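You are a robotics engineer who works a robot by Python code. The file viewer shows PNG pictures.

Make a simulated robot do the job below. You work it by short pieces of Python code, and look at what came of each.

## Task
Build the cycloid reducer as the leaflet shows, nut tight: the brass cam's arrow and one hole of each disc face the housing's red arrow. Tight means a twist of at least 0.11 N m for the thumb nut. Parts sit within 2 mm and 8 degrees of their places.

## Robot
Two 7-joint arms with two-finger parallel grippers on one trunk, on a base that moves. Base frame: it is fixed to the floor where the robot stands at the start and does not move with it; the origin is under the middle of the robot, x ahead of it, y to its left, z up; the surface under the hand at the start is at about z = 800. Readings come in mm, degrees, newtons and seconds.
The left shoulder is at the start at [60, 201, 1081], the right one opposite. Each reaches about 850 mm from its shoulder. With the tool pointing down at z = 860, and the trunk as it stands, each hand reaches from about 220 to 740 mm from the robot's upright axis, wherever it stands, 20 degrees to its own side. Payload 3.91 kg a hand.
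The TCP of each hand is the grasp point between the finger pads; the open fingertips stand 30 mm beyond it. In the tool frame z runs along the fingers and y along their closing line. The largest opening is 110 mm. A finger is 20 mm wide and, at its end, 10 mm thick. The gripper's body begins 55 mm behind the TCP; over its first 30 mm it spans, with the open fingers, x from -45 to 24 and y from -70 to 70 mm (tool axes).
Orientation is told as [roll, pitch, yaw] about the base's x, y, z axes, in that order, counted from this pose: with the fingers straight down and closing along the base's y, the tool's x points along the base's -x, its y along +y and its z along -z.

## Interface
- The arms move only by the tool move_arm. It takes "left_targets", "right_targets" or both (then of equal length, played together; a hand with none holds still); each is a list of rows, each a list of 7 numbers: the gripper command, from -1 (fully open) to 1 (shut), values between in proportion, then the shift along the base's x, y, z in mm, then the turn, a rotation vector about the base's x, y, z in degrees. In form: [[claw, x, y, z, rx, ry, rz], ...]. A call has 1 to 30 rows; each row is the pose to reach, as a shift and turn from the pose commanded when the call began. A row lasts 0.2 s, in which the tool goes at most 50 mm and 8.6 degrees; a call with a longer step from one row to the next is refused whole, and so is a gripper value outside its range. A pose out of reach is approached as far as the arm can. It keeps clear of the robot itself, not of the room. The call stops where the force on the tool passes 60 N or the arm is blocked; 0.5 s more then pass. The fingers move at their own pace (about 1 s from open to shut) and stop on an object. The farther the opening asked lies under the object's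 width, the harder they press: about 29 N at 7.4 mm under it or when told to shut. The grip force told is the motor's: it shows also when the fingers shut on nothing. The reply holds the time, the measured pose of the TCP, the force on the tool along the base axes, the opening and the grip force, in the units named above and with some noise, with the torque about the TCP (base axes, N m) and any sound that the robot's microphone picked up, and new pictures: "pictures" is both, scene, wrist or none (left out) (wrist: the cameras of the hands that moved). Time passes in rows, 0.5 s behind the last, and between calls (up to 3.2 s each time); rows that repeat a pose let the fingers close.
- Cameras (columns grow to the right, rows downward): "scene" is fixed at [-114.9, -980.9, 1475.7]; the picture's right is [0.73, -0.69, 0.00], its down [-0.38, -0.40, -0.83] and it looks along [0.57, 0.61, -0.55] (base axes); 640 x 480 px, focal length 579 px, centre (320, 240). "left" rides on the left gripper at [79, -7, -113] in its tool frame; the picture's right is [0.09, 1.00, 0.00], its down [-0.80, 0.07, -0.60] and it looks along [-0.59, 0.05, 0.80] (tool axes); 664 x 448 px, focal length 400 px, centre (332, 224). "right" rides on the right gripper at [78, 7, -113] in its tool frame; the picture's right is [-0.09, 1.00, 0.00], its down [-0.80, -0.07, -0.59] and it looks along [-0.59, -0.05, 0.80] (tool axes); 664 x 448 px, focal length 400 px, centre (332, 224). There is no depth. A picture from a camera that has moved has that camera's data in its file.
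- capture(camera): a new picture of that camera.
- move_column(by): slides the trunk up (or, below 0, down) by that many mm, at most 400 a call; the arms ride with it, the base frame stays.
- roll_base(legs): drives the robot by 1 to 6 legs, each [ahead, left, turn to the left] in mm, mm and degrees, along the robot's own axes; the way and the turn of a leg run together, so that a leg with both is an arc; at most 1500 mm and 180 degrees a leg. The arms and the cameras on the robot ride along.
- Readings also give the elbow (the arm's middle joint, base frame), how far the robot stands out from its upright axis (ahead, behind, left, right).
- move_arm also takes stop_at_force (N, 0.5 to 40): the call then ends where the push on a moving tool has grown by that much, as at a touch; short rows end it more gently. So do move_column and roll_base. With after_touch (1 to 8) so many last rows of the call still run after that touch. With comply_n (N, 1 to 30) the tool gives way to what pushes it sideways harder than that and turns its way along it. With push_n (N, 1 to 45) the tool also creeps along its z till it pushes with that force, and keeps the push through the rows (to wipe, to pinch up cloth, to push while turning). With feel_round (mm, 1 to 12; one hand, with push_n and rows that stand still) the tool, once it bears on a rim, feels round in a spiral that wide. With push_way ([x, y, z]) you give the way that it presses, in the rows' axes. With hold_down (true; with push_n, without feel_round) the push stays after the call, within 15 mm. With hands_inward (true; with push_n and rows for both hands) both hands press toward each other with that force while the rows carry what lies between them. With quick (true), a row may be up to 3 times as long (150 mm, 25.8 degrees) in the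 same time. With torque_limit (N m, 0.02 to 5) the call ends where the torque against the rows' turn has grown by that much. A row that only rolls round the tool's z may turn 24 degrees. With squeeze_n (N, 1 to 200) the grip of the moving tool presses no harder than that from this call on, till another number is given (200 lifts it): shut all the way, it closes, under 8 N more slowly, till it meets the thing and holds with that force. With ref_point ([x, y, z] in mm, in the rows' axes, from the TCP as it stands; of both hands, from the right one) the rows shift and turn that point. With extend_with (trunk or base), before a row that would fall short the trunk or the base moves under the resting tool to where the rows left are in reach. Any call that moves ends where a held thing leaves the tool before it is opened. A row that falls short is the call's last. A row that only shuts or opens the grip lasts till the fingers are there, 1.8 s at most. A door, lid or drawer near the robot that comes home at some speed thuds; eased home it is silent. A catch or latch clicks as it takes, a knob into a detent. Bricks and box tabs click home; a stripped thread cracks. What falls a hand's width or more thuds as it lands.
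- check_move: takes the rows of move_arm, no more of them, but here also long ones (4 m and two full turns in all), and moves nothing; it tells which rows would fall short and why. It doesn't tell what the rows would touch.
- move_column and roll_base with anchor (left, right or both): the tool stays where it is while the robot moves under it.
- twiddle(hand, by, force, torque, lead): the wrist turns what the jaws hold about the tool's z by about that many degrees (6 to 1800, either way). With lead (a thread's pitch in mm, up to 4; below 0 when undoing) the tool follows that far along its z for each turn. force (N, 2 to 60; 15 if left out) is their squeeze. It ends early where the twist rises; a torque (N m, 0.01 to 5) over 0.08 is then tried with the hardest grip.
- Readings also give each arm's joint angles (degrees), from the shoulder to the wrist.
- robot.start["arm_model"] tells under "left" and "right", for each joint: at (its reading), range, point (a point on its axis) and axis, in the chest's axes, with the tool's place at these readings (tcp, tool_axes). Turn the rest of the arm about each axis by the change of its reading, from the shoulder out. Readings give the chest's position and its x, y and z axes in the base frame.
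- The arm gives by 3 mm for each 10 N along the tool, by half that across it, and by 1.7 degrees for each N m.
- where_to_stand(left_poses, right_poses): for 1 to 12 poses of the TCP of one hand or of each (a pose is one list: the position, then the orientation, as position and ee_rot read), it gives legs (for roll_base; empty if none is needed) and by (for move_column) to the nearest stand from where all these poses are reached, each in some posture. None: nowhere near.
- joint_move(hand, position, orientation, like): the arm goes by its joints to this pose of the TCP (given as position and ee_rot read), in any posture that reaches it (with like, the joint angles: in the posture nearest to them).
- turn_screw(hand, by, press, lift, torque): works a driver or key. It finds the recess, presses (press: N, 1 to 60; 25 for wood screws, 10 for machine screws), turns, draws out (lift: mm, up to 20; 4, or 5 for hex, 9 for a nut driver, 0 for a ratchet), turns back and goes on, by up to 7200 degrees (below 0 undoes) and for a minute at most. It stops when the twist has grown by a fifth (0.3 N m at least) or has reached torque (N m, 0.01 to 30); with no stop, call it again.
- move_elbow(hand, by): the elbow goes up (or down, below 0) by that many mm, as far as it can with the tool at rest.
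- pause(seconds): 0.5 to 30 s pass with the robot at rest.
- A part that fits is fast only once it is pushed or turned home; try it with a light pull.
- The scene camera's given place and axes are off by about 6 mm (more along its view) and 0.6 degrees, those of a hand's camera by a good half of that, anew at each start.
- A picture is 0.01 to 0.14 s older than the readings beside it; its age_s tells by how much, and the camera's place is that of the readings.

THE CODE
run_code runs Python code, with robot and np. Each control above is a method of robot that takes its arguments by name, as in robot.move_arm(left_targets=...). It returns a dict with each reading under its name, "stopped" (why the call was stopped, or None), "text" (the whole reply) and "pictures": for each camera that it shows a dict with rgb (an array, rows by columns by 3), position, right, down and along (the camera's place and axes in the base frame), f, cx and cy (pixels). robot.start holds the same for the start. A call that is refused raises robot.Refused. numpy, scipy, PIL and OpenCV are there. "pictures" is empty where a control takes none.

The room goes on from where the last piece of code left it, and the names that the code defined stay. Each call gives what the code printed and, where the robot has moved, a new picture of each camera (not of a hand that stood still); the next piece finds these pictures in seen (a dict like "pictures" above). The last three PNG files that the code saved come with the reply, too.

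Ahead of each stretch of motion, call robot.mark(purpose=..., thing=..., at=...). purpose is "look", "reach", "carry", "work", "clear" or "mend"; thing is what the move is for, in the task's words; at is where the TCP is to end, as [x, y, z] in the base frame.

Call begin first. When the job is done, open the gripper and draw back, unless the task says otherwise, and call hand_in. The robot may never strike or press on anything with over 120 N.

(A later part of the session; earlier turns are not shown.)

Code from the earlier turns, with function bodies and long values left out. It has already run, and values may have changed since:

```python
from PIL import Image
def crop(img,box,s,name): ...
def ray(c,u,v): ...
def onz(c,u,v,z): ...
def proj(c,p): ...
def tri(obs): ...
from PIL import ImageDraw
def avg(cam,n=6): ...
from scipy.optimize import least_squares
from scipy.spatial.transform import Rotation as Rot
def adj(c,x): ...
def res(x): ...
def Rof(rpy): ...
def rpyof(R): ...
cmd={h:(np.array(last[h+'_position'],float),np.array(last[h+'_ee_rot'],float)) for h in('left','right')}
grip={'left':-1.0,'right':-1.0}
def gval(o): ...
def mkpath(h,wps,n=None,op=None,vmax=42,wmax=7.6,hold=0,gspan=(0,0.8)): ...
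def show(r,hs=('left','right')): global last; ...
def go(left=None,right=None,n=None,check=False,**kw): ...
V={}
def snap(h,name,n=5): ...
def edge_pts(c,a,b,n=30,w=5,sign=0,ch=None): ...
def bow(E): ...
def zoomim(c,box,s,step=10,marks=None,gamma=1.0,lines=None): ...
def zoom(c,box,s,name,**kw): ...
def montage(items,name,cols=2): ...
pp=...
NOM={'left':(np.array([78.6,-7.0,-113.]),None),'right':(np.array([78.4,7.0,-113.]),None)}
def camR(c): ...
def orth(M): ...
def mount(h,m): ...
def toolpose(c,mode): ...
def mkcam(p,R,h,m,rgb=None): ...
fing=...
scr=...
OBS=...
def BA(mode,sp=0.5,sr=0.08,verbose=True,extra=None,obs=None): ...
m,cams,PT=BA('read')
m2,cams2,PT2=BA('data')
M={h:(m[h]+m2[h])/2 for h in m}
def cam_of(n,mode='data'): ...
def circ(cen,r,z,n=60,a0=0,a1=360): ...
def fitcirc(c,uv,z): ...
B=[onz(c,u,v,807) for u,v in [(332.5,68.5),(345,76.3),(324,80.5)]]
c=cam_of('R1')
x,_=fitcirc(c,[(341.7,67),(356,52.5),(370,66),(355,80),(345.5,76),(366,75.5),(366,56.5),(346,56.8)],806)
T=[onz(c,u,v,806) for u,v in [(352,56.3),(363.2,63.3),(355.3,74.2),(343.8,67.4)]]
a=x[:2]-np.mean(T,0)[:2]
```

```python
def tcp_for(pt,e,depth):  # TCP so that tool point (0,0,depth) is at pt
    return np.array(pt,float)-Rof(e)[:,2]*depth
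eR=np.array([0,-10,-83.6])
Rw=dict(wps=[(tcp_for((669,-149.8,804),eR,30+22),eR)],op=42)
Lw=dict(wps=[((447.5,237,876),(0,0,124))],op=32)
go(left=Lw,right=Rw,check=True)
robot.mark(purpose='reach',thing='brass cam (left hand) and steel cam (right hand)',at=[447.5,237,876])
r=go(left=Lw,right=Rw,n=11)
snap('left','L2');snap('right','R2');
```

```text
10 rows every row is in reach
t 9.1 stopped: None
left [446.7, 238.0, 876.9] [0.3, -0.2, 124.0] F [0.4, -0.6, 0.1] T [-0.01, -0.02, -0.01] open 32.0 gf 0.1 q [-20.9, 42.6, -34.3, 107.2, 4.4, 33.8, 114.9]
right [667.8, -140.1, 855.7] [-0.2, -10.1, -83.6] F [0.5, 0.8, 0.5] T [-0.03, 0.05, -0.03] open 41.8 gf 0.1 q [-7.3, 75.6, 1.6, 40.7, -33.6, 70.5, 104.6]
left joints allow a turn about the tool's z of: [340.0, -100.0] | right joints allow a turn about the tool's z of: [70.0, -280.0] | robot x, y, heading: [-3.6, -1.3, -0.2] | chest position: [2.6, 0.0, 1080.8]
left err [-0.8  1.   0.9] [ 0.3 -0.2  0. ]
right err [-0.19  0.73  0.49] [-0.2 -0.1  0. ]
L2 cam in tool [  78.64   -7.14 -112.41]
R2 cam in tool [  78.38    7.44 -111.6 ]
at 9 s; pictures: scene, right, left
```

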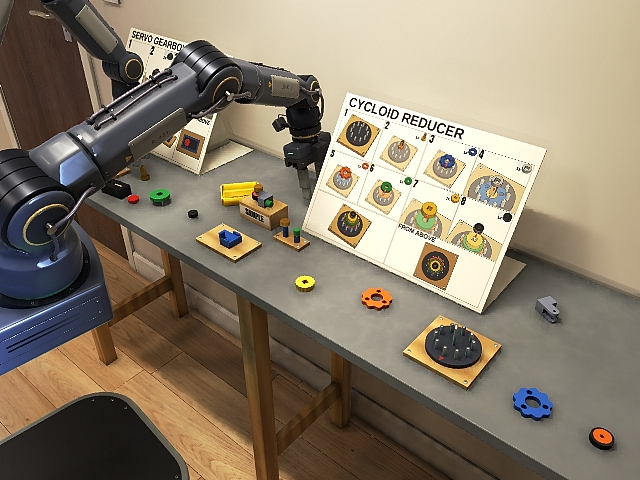

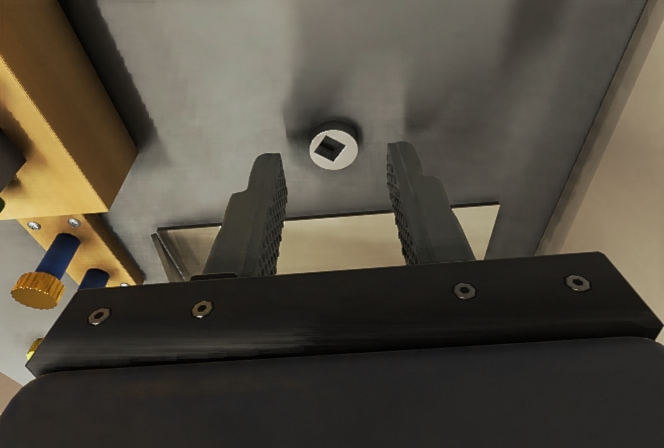

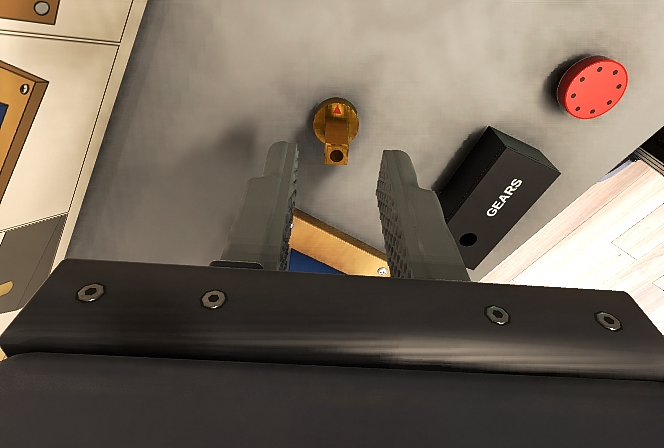

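```python
zoom(V['L2'],(285,85,395,200),9,'a.png',step=5,gamma=.6)
zoom(V['R2'],(270,105,405,200),9,'b.png',step=5,gamma=.6)
montage([(V[n],(u-12,v-12,u+12,v+12),12,dict(step=5,marks=[(u,v)],gamma=.7)) for n,u,v in [('L2',41,8),('L2',383,272),('L1',386,149),('L1',475,105),('R2',34,226),('R2',74,223),('R2',125,285),('R1',173,119),('R2',499,203),('R1',456,107),('R2',158,229),('R1',242,125)]],'c.png',4)
```

```text
at 9 s; pictures: a.png, b.png, c.png
```

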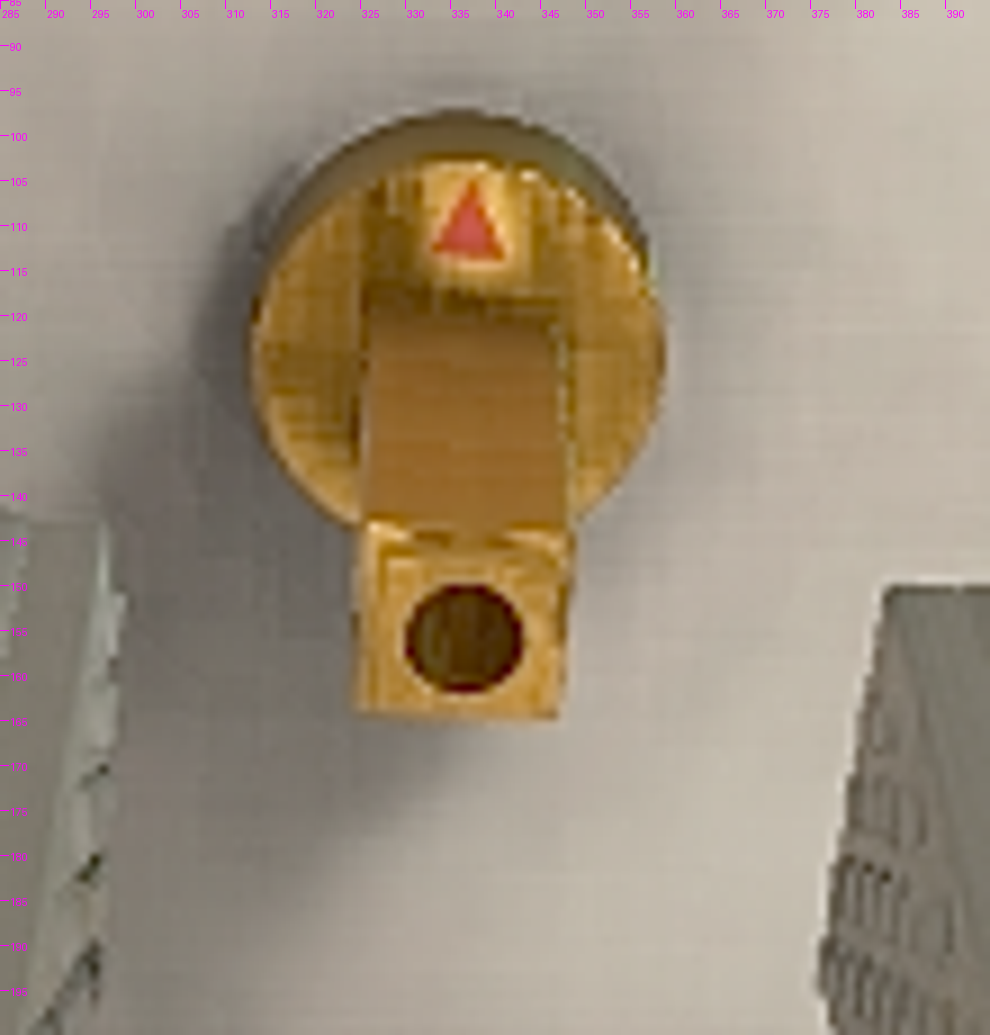

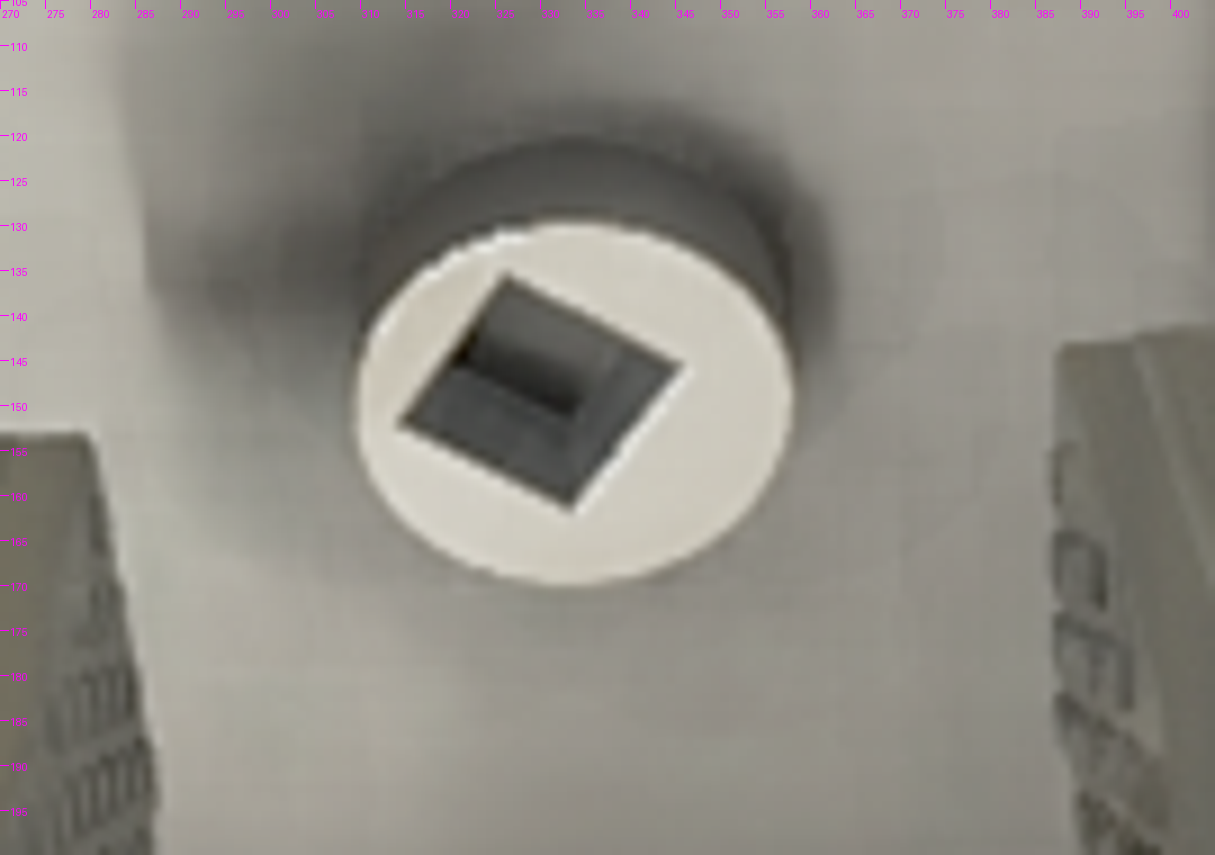

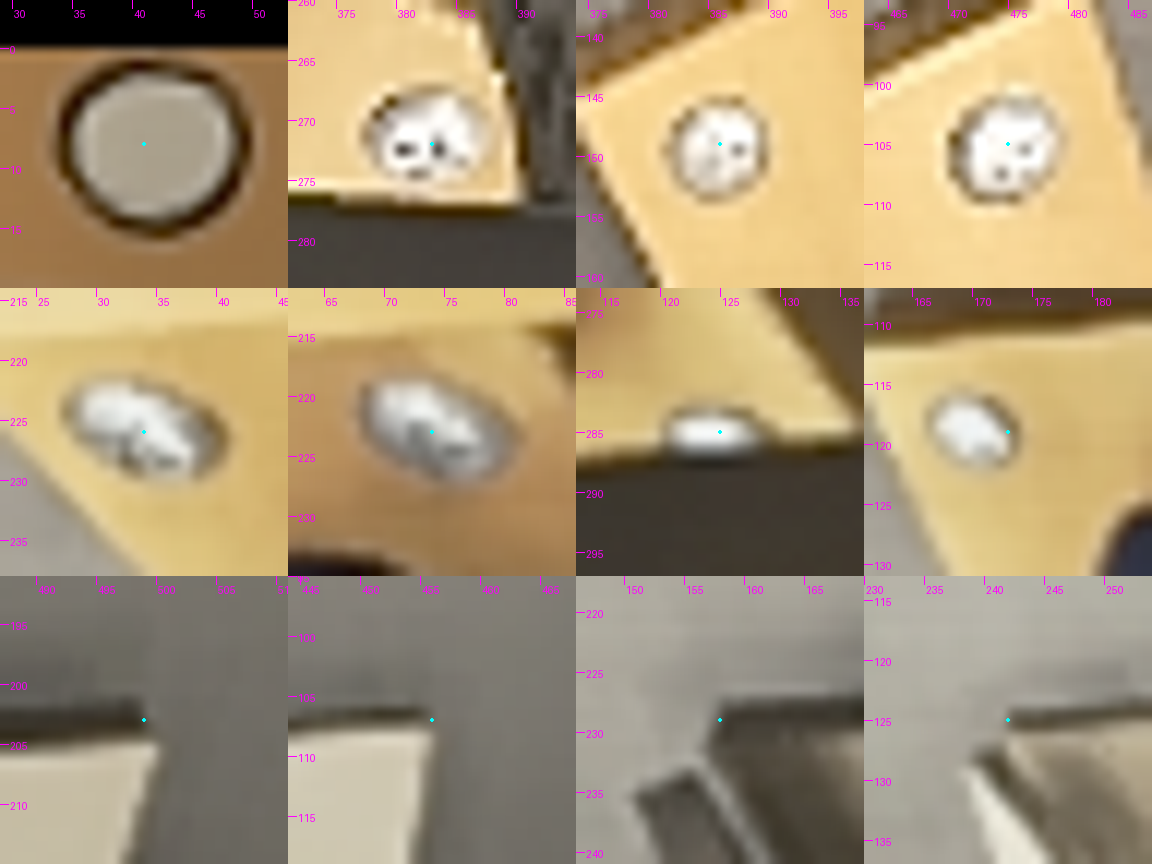

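```python
fing['left'].append((32.0,(296.7,142.7),None,(383.5,150),None))
fing['right'].append((41.8,(279.8,153),None,(387.5,143),None))
OBS['a'].append(('L2',41.8,8.3))
OBS['g1']=[('L1',474.5,105.4),('L2',382.4,271.2)]
OBS['bore'].append(('L2',336.6,155.9)); OBS['arrow'].append(('L2',337.1,110.5))
OBS['k3'].append(('R2',74.5,222.7)); OBS['k4']=[('R1',170.2,118.6),('R2',34,225.6)]
OBS['flap']=[('R1',456.3,107.5),('R2',500.3,204.7)]
sq1=[(352,56.3),(363.2,63.3),(355.3,74.2),(343.8,67.4)];sq2=[(326.2,135),(346.3,145.5),(333.6,162),(313.9,152.2)]
for i in range(4): OBS['sq%d'%i]=[('R1',*sq1[i]),('R2',*sq2[i])]
OBS['steel'].append(('R2',330.0,148.6))
m,cams,PT=BA('read'); m2,cams2,PT2=BA('data')
for cs,pt in((cams,PT),(cams2,PT2)):
    c=cs['L2']; print('bore in tool',c['R'].T@(pt['bore']-c['p']),'arrow',c['R'].T@(pt['arrow']-c['p']))
    c=cs['R2']; z=pt['steel'][2]
    x,_=fitcirc(c,[(309.5,151),(333.5,129.3),(358.2,149),(334,170),(316,136.7),(351,135),(351,164),(316,164.5)],z);print(x,_,z)
    print('steel centre in tool',c['R'].T@(np.r_[x[:2],z]-c['p']),'bottom edge',onz(c,333.5,120.3,z-6),onz(c,333.5,129.3,z))
    T=[onz(c,u,v,z) for u,v in sq2]
    print(np.mean(T,0),[round(np.degrees(np.arctan2(*(T[(i+1)%4]-T[i])[1::-1])),1) for i in range(4)],[round(np.linalg.norm(T[(i+1)%4]-T[i]),1) for i in range(4)])
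```

```text
read cost 552.5 prior 8564.5 fing 12.1 obs 4434.0 extra 0.0
mount [-1.02 -1.8   1.65  0.06 -0.35  0.46] [ 2.97 -2.03 -2.97 -0.3  -0.5   0.31] geo [  9.69   0.78  25.43 -64.7   44.96  24.67]
L0 [-0.63  3.36 -0.81 -0.14 -0.03 -0.13]
L1 [15.69 -4.96 11.46  0.07  6.33  1.91]
L2 [-2.84  0.16 -1.34  0.27 -0.08 -0.15]
R0 [ 0.22 -0.05 -0.06 -0.02 -0.    0.08]
R1 [-0.31  0.56  0.12  0.04  0.04 -0.05]
R2 [ 0.67 -0.71  0.41 -0.   -0.05 -0.04]
a [ 483.32  163.2  1014.8 ] [[19.3, -0.4], [-0.3, 0.0], [-0.0, 0.0]]
b [568.86 262.88 819.26] [[0.0, -0.2], [-0.1, 0.1]]
c [576.76 250.39 894.58] [[-3.5, 1.0], [0.8, 0.1]]
d [573.12 174.58 912.17] [[0.4, 0.4], [0.0, -0.3]]
j4 [ 403.29 -195.85  809.94] [[-0.1, 0.1], [-0.0, -0.0]]
j3 [ 464.78 -189.16  810.4 ] [[-0.1, 0.1], [-0.1, -0.1]]
k2 [ 540.75 -252.12  811.36] [[0.1, -0.1], [0.1, 0.1]]
k3 [ 534.57 -194.81  810.62] [[-0.1, 0.2], [-0.1, 0.2], [-0.0, -0.2]]
bore [447.32 235.05 844.07] [[-1.0, 0.3], [1.7, -0.4], [-0.4, 0.1]]
arrow [452.07 227.97 818.05] [[-0.0, -0.7], [-0.5, 2.5], [0.3, -0.1]]
steel [ 667.07 -148.24  809.4 ] [[0.3, -0.4], [0.1, -0.2], [0.1, -0.3], [0.1, 0.3]]
yel [ 448.72 -351.64  814.01] [[-0.1, 0.1], [-0.1, -0.1]]
g1 [352.68 302.65 793.37] [[-0.0, -0.2], [-0.1, 0.1]]
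k4 [ 513.32 -196.5   811.18] [[0.0, 0.0], [-0.0, -0.0]]
flap [ 759.47 -188.59  803.75] [[-0.0, 0.0], [0.0, -0.0]]
sq0 [ 665.3  -141.62  808.34] [[-0.1, -0.1], [0.1, 0.0]]
sq1 [ 674.36 -147.1   808.39] [[-0.1, -0.0], [0.1, 0.0]]
sq2 [ 668.82 -155.72  809.26] [[-0.0, -0.0], [0.0, 0.0]]
sq3 [ 659.72 -150.52  808.77] [[0.3, 0.1], [-0.2, -0.1]]
data cost 553.7 prior 8758.6 fing 13.2 obs 5166.9 extra 0.0
mount [-1.35 -1.63  1.3   0.1  -0.18  0.5 ] [ 2.59 -2.21 -3.29 -0.35 -0.33  0.25] geo [  9.69   0.81  25.68 -65.29  44.57  24.45]
L0 [-1.18  2.28 -0.96 -0.14 -0.02 -0.18]
L1 [16.8  -4.57 10.84  0.06  6.49  1.62]
L2 [-1.4   0.13 -1.16  0.27 -0.06 -0.14]
R0 [0.05 0.27 0.02 0.03 0.01 0.1 ]
R1 [-0.14  0.27 -0.04  0.03  0.01 -0.08]
R2 [ 0.91 -0.73  0.54 -0.01 -0.03  0.02]
a [ 485.13  164.39 1012.96] [[20.8, -0.5], [-0.3, 0.1], [-0.0, 0.0]]
b [577.26 268.8  801.91] [[0.0, -0.1], [-0.1, 0.1]]
c [576.2  249.04 896.06] [[-4.0, 0.7], [0.7, 0.1]]
d [575.97 175.09 908.4 ] [[0.4, 0.5], [0.0, -0.3]]
j4 [ 403.52 -196.46  808.86] [[0.0, -0.0], [0.0, 0.0]]
j3 [ 464.93 -189.77  809.19] [[-0.1, 0.1], [-0.0, -0.0]]
k2 [ 541.02 -252.81  809.79] [[0.1, -0.1], [0.1, 0.1]]
k3 [ 534.72 -195.44  809.02] [[-0.0, 0.1], [-0.1, 0.1], [0.0, -0.1]]
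bore [448.63 236.45 840.51] [[-0.8, 0.4], [1.9, -0.4], [-0.4, 0.1]]
arrow [453.44 229.39 813.21] [[-0.1, -0.7], [-0.6, 2.4], [0.3, -0.1]]
steel [ 667.54 -148.87  807.49] [[0.3, -0.3], [0.1, -0.1], [0.0, -0.3], [0.1, 0.2]]
yel [ 449.15 -352.35  812.4 ] [[-0.1, 0.1], [-0.1, -0.1]]
g1 [353.47 304.83 789.45] [[-0.0, -0.2], [-0.1, 0.1]]
k4 [ 513.29 -197.26  809.45] [[-0.0, -0.1], [0.0, 0.0]]
flap [ 760.36 -189.24  801.78] [[-0.1, 0.1], [0.1, -0.0]]
sq0 [ 665.75 -142.1   806.67] [[-0.1, -0.0], [0.0, 0.0]]
sq1 [ 674.84 -147.54  806.76] [[-0.1, -0.0], [0.1, 0.0]]
sq2 [ 669.29 -156.24  807.55] [[0.0, 0.0], [-0.0, -0.0]]
sq3 [ 660.16 -151.06  807.04] [[0.3, 0.1], [-0.2, -0.1]]
bore in tool [ 4.72 -1.19 31.45] arrow [13.42 -1.22 57.41]
[ 668.78 -149.25   11.07] [-0.12  0.22 -0.12  0.01 -0.15  0.05 -0.02  0.2 ] 809.4006397935706
steel centre in tool [-0.1  -0.5  47.47] bottom edge [ 668.48 -137.35  803.4 ] [ 668.36 -137.97  809.4 ]
[ 667.03 -148.23  809.4 ] [np.float64(-31.3), np.float64(-120.5), np.float64(148.5), np.float64(59.4)] [np.float64(10.5), np.float64(10.7), np.float64(10.6), np.float64(10.7)]
bore in tool [ 3.22 -1.   34.46] arrow [11.89 -1.02 61.72]
[ 669.27 -149.91   11.12] [-0.11  0.21 -0.11  0.   -0.16  0.05 -0.02  0.2 ] 807.4902471102469
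steel centre in tool [-0.4  -0.46 48.19] bottom edge [ 668.96 -137.95  801.49] [ 668.84 -138.6   807.49]
[ 667.5  -148.9   807.49] [np.float64(-31.2), np.float64(-120.5), np.float64(148.6), np.float64(59.3)] [np.float64(10.6), np.float64(10.8), np.float64(10.6), np.float64(10.7)]
at 9 s; pictures: none, as the robot has not moved
```

```python
OBS['a'].pop(); OBS['b'].append(('L2',41.8,8.3))
m,cams,PT=BA('read'); m2,cams2,PT2=BA('data')
for cs,pt in((cams,PT),(cams2,PT2)):
    c=cs['L2']; print('bore in tool',c['R'].T@(pt['bore']-c['p']),'arrow',c['R'].T@(pt['arrow']-c['p']))
    z=pt['arrow'][2]
    x,_=fitcirc(c,[(312.7,123),(336,102.2),(359,124),(319.5,108.7),(352,108),(320,140.3),(352,139.5)],z);print(x,_,z, 'bottom',onz(c,336,97,z-6),onz(c,336,102.2,z))
    T=[onz(c,u,v,pt['bore'][2]-1) for u,v in [(325.3,142.5),(348.6,144),(347.4,164.7),(324.4,164)]]
    print(np.mean(T,0),[round(np.degrees(np.arctan2(*(T[(i+1)%4]-T[i])[1::-1])),1) for i in range(4)],[round(np.linalg.norm(T[(i+1)%4]-T[i]),1) for i in range(4)],'bore d',np.linalg.norm(onz(c,329.9,155.9,pt['bore'][2])-onz(c,343.3,155.9,pt['bore'][2])))
    c=cs['R2']; z=pt['steel'][2]
    x,_=fitcirc(c,[(309.5,151),(333.5,129.3),(358.2,149),(334,170),(316,136.7),(351,135),(351,164),(316,164.5)],z);print(x,_,z)
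    print('steel centre in tool',c['R'].T@(np.r_[x[:2],z]-c['p']))
```

```text
read cost 16.7 prior 17.0 fing 11.2 obs 6.4 extra 0.0
mount [-2.23 -2.24  0.95 -0.07  0.17  0.35] [ 1.91 -1.81 -3.75 -0.24 -0.07  0.36] geo [  9.67   0.82  23.65 -64.03  45.86  25.16]
L0 [-0.21  0.67  0.18  0.09  0.03 -0.03]
L1 [ 0.23 -0.14 -0.08 -0.02 -0.02  0.03]
L2 [-0.09 -0.52 -0.12 -0.    0.01 -0.01]
R0 [ 0.32 -0.03  0.1  -0.01 -0.05  0.02]
R1 [-0.56  0.21  0.35  0.01  0.06 -0.02]
R2 [ 0.26 -0.14 -0.44  0.01 -0.04 -0.02]
a [567.89 175.46 837.1 ] [[-0.1, -0.0], [-0.0, 0.0]]
b [558.41 255.63 838.67] [[0.1, 0.0], [-0.0, -0.1], [0.0, 0.0]]
c [582.17 257.94 880.92] [[-0.1, -0.0], [0.0, 0.0]]
d [591.01 177.91 880.36] [[-0.0, -0.0], [0.0, 0.0]]
j4 [ 401.5  -195.85  808.69] [[0.0, -0.0], [0.0, 0.0]]
j3 [ 463.15 -189.32  808.82] [[-0.1, 0.1], [-0.0, -0.0]]
k2 [ 539.45 -252.72  809.09] [[0.1, -0.1], [0.0, 0.0]]
k3 [ 533.16 -195.14  808.65] [[-0.0, 0.2], [-0.2, 0.2], [0.0, -0.1]]
bore [446.36 238.09 834.53] [[0.3, 0.1], [-0.0, -0.0], [0.1, -0.1]]
arrow [451.83 230.29 807.07] [[-0.0, -0.0], [0.0, 0.1], [0.0, -0.0]]
steel [ 666.69 -149.07  806.27] [[0.1, -0.2], [-0.0, -0.0], [-0.0, -0.0], [0.1, 0.1]]
yel [ 447.11 -352.41  811.68] [[-0.0, 0.1], [-0.0, -0.0]]
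g1 [366.43 291.02 808.96] [[-0.0, -0.1], [-0.1, 0.1]]
k4 [ 511.93 -196.62  809.46] [[-0.0, -0.1], [0.0, 0.0]]
flap [ 759.61 -188.78  801.59] [[0.1, -0.0], [-0.1, 0.0]]
sq0 [ 664.9  -141.77  806.28] [[-0.1, -0.1], [0.1, 0.0]]
sq1 [ 674.03 -147.28  806.3 ] [[-0.1, -0.0], [0.1, 0.0]]
sq2 [ 668.43 -155.94  807.18] [[0.0, 0.0], [-0.0, -0.0]]
sq3 [ 659.26 -150.69  806.74] [[0.3, 0.1], [-0.2, -0.1]]
data cost 16.5 prior 17.5 fing 11.2 obs 5.5 extra 0.0
mount [-2.5  -1.93  0.79  0.01  0.29  0.43] [ 1.56 -2.06 -3.84 -0.31  0.05  0.28] geo [  9.66   0.81  24.21 -64.74  45.2   24.8 ]
L0 [-0.68  0.25  0.04  0.04  0.08 -0.04]
L1 [ 0.52 -0.12  0.04 -0.   -0.03 -0.01]
L2 [-0.28 -0.3  -0.21 -0.01  0.02 -0.01]
R0 [ 0.18  0.29  0.19  0.04 -0.04  0.04]
R1 [-0.33  0.03  0.12  0.01  0.02 -0.06]
R2 [ 0.59 -0.14 -0.19  0.   -0.02  0.04]
a [568.49 175.71 837.04] [[-0.0, -0.0], [-0.0, 0.0]]
b [559.28 255.78 838.31] [[0.2, 0.1], [-0.1, -0.0], [0.0, -0.0]]
c [583.32 258.3  880.03] [[0.0, 0.0], [-0.0, -0.0]]
d [591.84 178.23 879.86] [[0.0, 0.0], [-0.0, -0.0]]
j4 [ 402.14 -196.4   807.72] [[0.1, -0.1], [0.0, 0.0]]
j3 [ 463.68 -189.83  807.79] [[-0.0, 0.0], [-0.0, -0.0]]
k2 [ 540.02 -253.22  807.78] [[0.0, -0.0], [0.0, 0.0]]
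k3 [ 533.62 -195.64  807.28] [[-0.0, 0.1], [-0.2, 0.1], [0.0, -0.1]]
bore [447.35 238.34 834.39] [[0.1, -0.0], [-0.1, -0.1], [-0.0, 0.0]]
arrow [452.84 230.63 806.68] [[-0.1, -0.0], [0.1, 0.1], [0.0, -0.0]]
steel [ 667.25 -149.47  804.84] [[0.2, -0.1], [0.0, -0.0], [-0.1, -0.2], [0.1, 0.0]]
yel [ 447.92 -352.92  810.27] [[-0.1, 0.1], [-0.1, -0.1]]
g1 [367.57 291.74 807.63] [[-0.0, -0.0], [-0.0, 0.0]]
k4 [ 512.2  -197.33  807.88] [[-0.1, -0.1], [0.1, 0.1]]
flap [ 760.48 -189.33  799.87] [[-0.1, 0.0], [0.0, -0.0]]
sq0 [ 665.44 -142.14  804.91] [[-0.1, -0.0], [0.0, 0.0]]
sq1 [ 674.59 -147.61  804.97] [[-0.1, -0.0], [0.0, 0.0]]
sq2 [ 669.   -156.34  805.77] [[0.0, 0.0], [-0.0, -0.0]]
sq3 [ 659.8  -151.12  805.28] [[0.3, 0.1], [-0.2, -0.1]]
bore in tool [-0.5  -0.36 42.26] arrow [ 9.13 -0.69 69.68]
[447.86 236.14  11.03] [ 0.03 -0.06  0.02 -0.02  0.07  0.02 -0.06] 807.0692964441782 bottom [454.88 227.24 801.07] [454.72 227.58 807.07]
[446.66 237.86 833.53] [np.float64(-145.4), np.float64(127.2), np.float64(36.6), np.float64(-54.0)] [np.float64(9.8), np.float64(9.8), np.float64(10.0), np.float64(10.1)] bore d 5.708588224381722
[ 668.45 -150.21   11.22] [-0.09  0.18 -0.1  -0.01 -0.17  0.05 -0.02  0.22] 806.268475582671
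steel centre in tool [-1.22 -0.59 49.98]
bore in tool [-0.15 -0.44 41.55] arrow [ 9.36 -0.75 69.24]
[448.9  236.47  11.  ] [ 0.03 -0.07  0.03 -0.03  0.08  0.03 -0.08] 806.6800734517117 bottom [455.89 227.58 800.68] [455.7  227.92 806.68]
[447.65 238.07 833.39] [np.float64(-145.5), np.float64(126.9), np.float64(36.6), np.float64(-54.2)] [np.float64(9.8), np.float64(9.7), np.float64(10.0), np.float64(10.0)] bore d 5.681663048403104
[ 669.01 -150.61   11.23] [-0.08  0.17 -0.09 -0.02 -0.17  0.05 -0.02  0.22] 804.8438788154444
steel centre in tool [-1.34 -0.53 50.3 ]
at 9 s; pictures: none, as the robot has not moved
```

```python
M={h:(m[h]+m2[h])/2 for h in m}
def rel(h,dt=(0,0,0),db=(0,0,0),de=(0,0,0)):
    p,e=cmd[h]; return (p+Rof(e)@np.array(dt,float)+np.array(db,float),e+np.array(de,float))
Lw=dict(wps=[rel('left',dt=(-0.2,-0.4,28.5),de=(-0.2,0.1,1.8))],op=24)
Rw=dict(wps=[rel('right',dt=(-0.7,-0.55,24.0))],op=34)
robot.mark(purpose='reach',thing='brass cam (left hand) and steel cam (right hand)',at=list(Lw['wps'][0][0]))
r=go(left=Lw,right=Rw,n=7,stop_at_force=5)
snap('left','L3');snap('right','R3');
montage([(V['L3'],(280,110,400,230),6,dict(gamma=.6)),(V['R3'],(275,110,395,230),6,dict(gamma=.6))],'a.png')
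```

```text
t 11.5 stopped: None
left [447.3, 238.2, 848.4] [-0.2, -0.2, 126.1] F [-1.4, 0.2, 0.5] T [-0.01, 0.02, 0.01] open 24.0 gf 0.1 q [-18.6, 46.6, -33.2, 107.2, 6.5, 29.3, 115.3]
right [667.7, -145.6, 831.8] [0.1, -9.7, -83.6] F [-0.2, -0.3, 0.0] T [0.0, 0.0, -0.02] open 33.4 gf 0.1 q [-6.1, 77.5, 1.3, 40.5, -33.6, 68.0, 104.4]
left joints allow a turn about the tool's z of: [340.0, -100.0] | right joints allow a turn about the tool's z of: [70.0, -280.0] | robot x, y, heading: [-3.6, -1.3, -0.2] | chest position: [2.6, 0.0, 1080.8]
left err [-0.42  0.81  0.9 ] [ 0.  -0.3  0.3]
right err [-0.29  0.11  0.1 ] [0.1 0.3 0. ]
L3 cam in tool [  78.71   -6.7  -112.75]
R3 cam in tool [  78.21    7.75 -112.57]
at 12 s; pictures: scene, right, left, a.png
```

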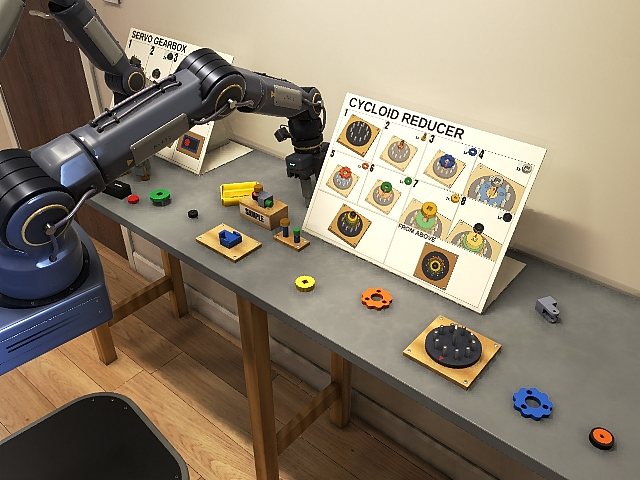

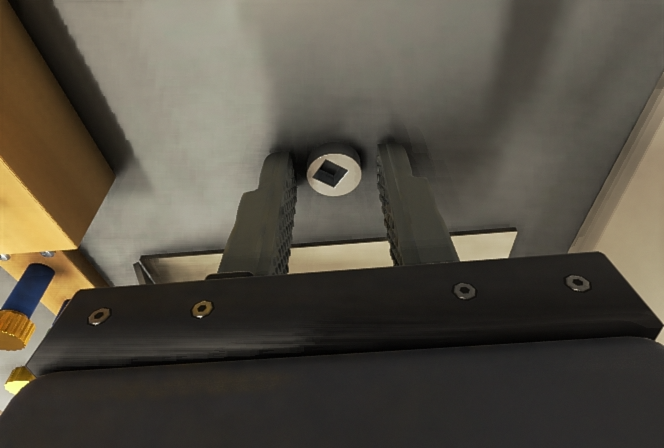

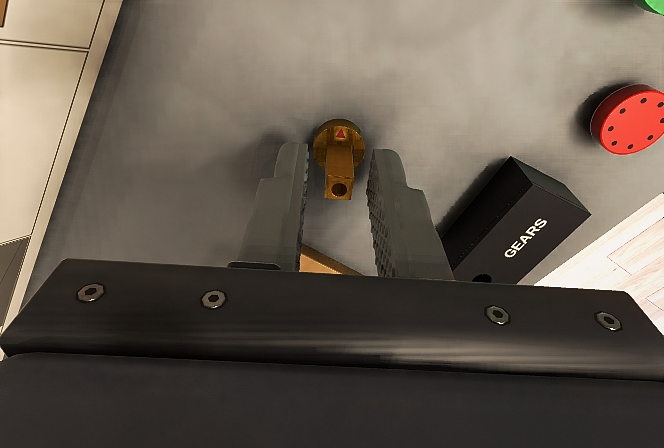

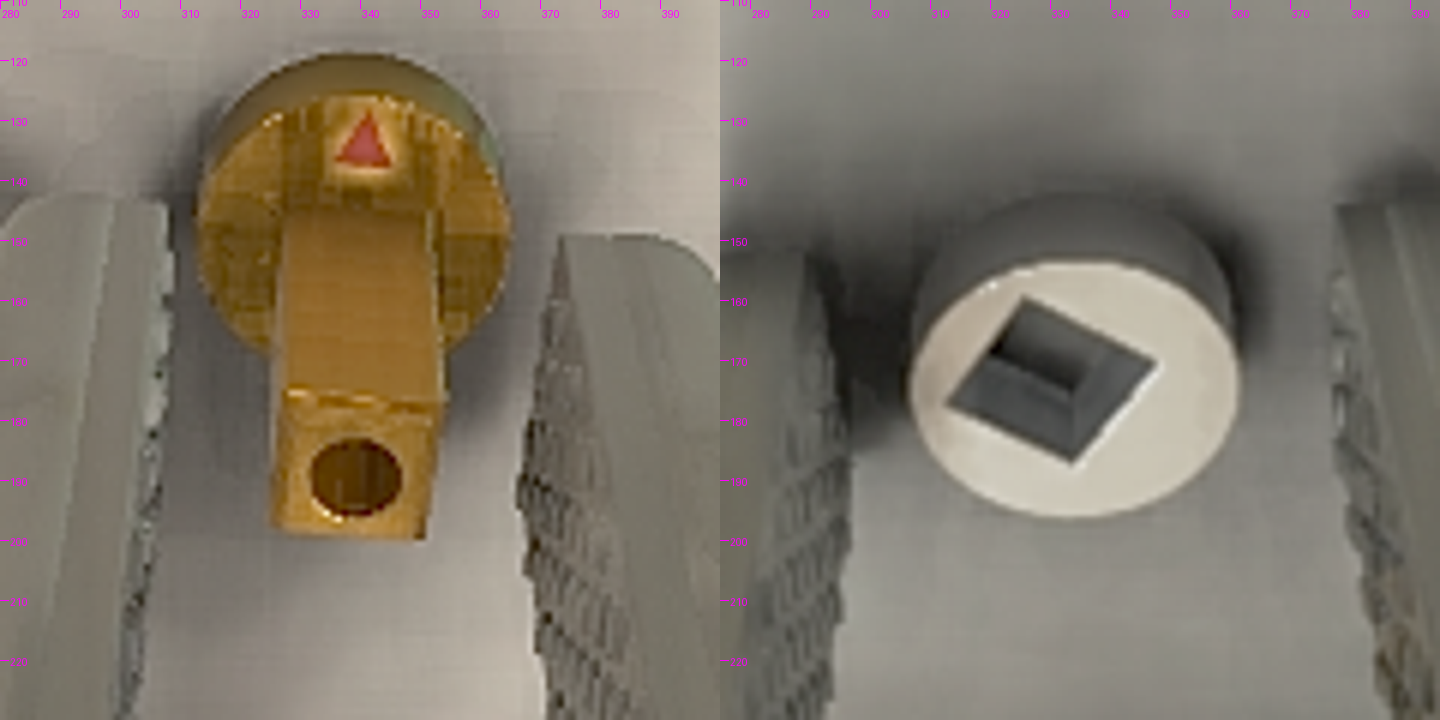

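```python
def setgrip(n=1,**kw):
    ops={h:kw.pop(h) for h in('left','right') if h in kw}
    a={h+'_targets':[[gval(o),0,0,0,0,0,0]]*n for h,o in ops.items()}
    r=robot.move_arm(**a,**kw)
    for h,o in ops.items(): grip[h]=gval(o)
    show(r,tuple(ops)); return r
r=setgrip(left=0,right=0)
snap('left','L4');snap('right','R4');
montage([(V['L4'],(280,110,400,230),6,dict(gamma=.6)),(V['R4'],(275,110,395,230),6,dict(gamma=.6))],'a.png')
```

```text
t 12.5 stopped: None
left [447.4, 238.4, 848.9] [-0.3, 0.1, 125.7] F [0.0, 0.2, -0.8] T [0.01, 0.01, 0.04] open 9.6 gf 28.5 q [-18.3, 46.3, -32.9, 107.3, 6.4, 29.2, 114.8]
right [667.7, -145.6, 832.0] [0.1, -9.9, -83.7] F [0.2, -0.4, -0.3] T [-0.03, -0.02, 0.02] open 20.8 gf 28.5 q [-6.2, 77.5, 1.1, 40.7, -33.7, 67.9, 104.6]
left joints allow a turn about the tool's z of: [340.0, -100.0] | right joints allow a turn about the tool's z of: [70.0, -280.0] | robot x, y, heading: [-3.6, -1.3, -0.2] | chest position: [2.7, 0.0, 1080.8]
L4 cam in tool [  79.46   -7.05 -113.43]
R4 cam in tool [  77.74    8.37 -112.22]
at 13 s; pictures: scene, right, left, a.png
```

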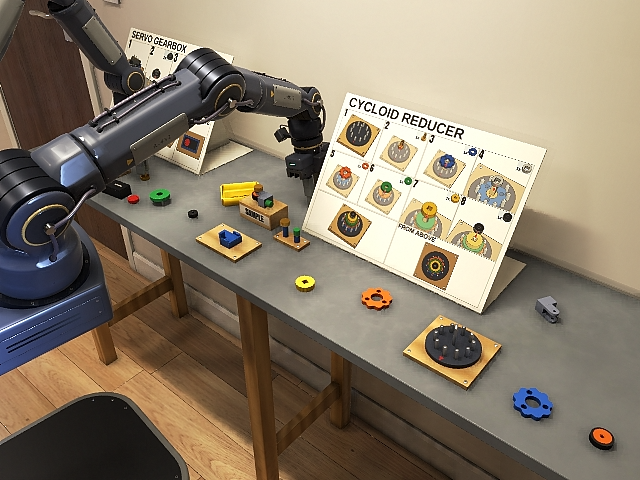

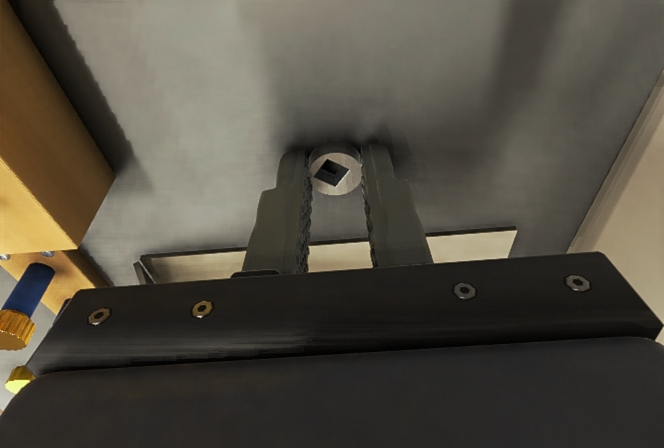

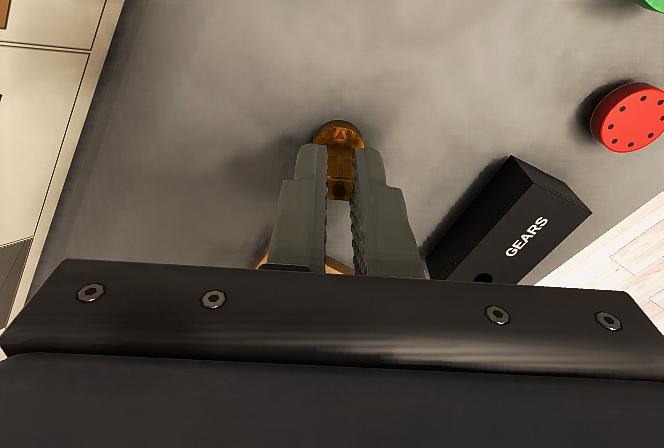

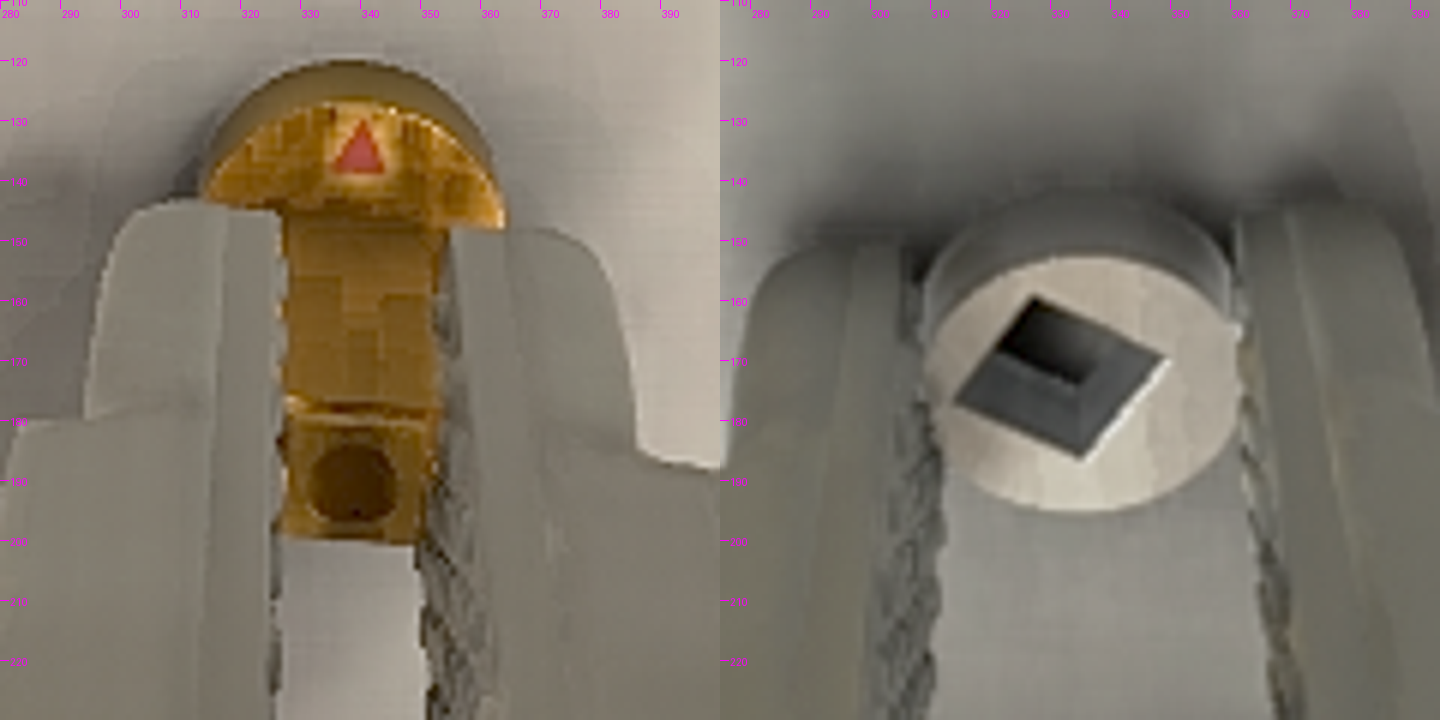

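```python
Lw=dict(wps=[((447,232,915),(0,0,112)),((440,0,1000),(0,0,6.4))])
Rw=dict(wps=[((662,-130,900),(0,-10,-83)),((560,-160,1020),(0,-10,-68)),((420,-370,1030),(0,-10,-46))])
go(left=Lw,right=Rw,check=True)
robot.mark(purpose='carry',thing='brass cam and steel cam',at=[490,-560,1000])
r=go(left=Lw,right=Rw)
snap('left','L5');snap('right','R5');
montage([(V['L5'],(280,110,400,230),6,dict(gamma=.6)),(V['R5'],(275,110,395,230),6,dict(gamma=.6))],'a.png')
print(r['stands out'])
```

```text
17 rows every row is in reach
t 17.1 stopped: None
left [440.7, 2.7, 1000.9] [0.0, -0.1, 6.4] F [0.4, -0.4, -0.6] T [0.03, 0.02, 0.0] open 9.6 gf 29.3 q [-33.8, 39.2, -3.6, 93.6, -17.5, 58.8, 47.9]
right [420.6, -370.0, 1032.6] [-0.1, -9.9, -46.2] F [0.3, 0.7, -0.9] T [-0.03, 0.02, -0.02] open 20.8 gf 28.9 q [16.1, 11.0, 2.8, 105.5, -31.7, 53.8, 48.4]
left joints allow a turn about the tool's z of: [250.0, -180.0] | right joints allow a turn about the tool's z of: [130.0, -230.0] | robot x, y, heading: [-3.6, -1.3, -0.2] | chest position: [1.9, -1.1, 1080.2]
left err [0.7 2.7 0.9] [ 0.  -0.1  0. ]
right err [0.6 0.  2.6] [-0.1  0.1 -0.2]
L5 cam in tool [  79.14   -7.5  -112.24]
R5 cam in tool [  78.11    7.2  -110.79]
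[495.0, 287.0, 297.0, 419.0]
at 17 s; pictures: scene, right, left, a.png
```

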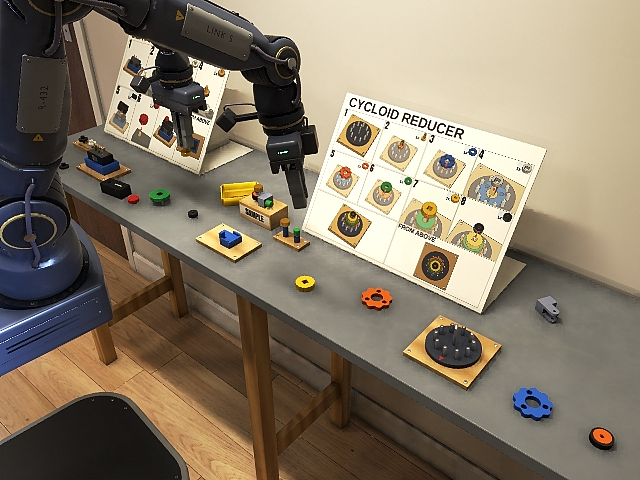

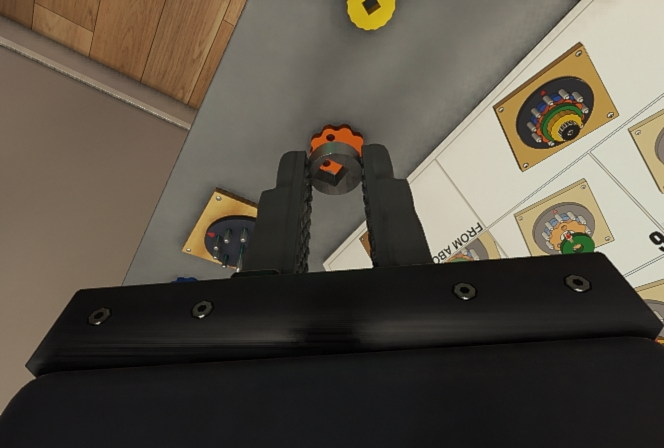

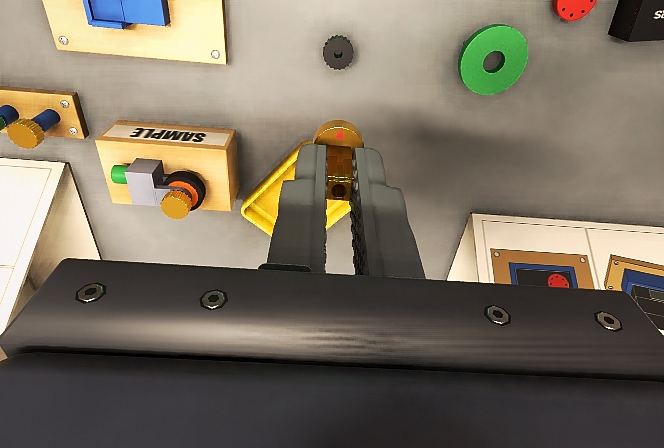

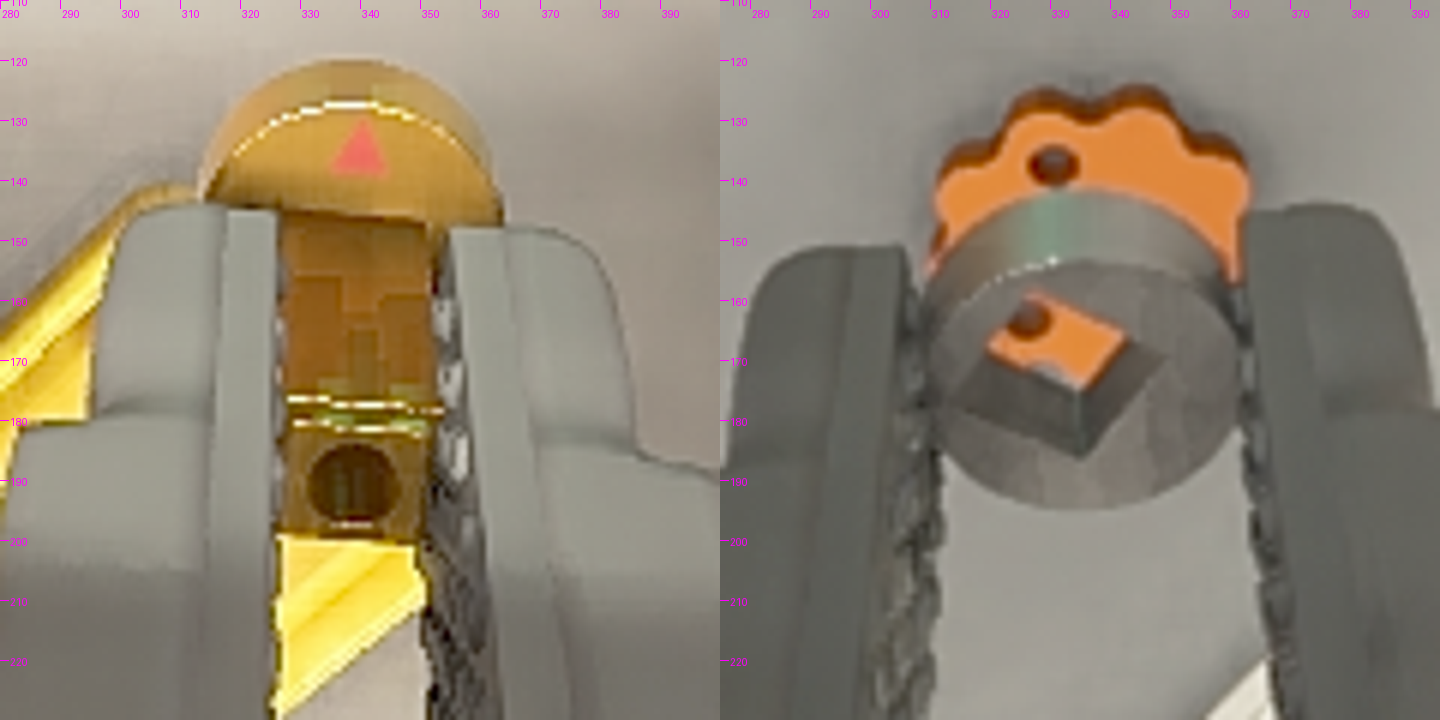

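```python
zoom(V['R5'],(440,20,664,280),5,'a.png',step=0)
zoom(V['L5'],(300,0,560,110),5,'b.png',step=10)
q=robot.where_to_stand(left_poses=[[509,-642,860,0,0,6],[503,-788,832,0,0,0],[503,-788,940,0,0,0],[410,99,845,0,0,0],[434,3,832,0,0,0],[410,99,940,0,0,0]],right_poses=[[509,-642,860,0,-10,-46]])
print(q['text'])
```

```text
legs: [[225.0, -525.0, 0.0]]
by: 0.0
at 17 s; pictures: scene, a.png, b.png
```

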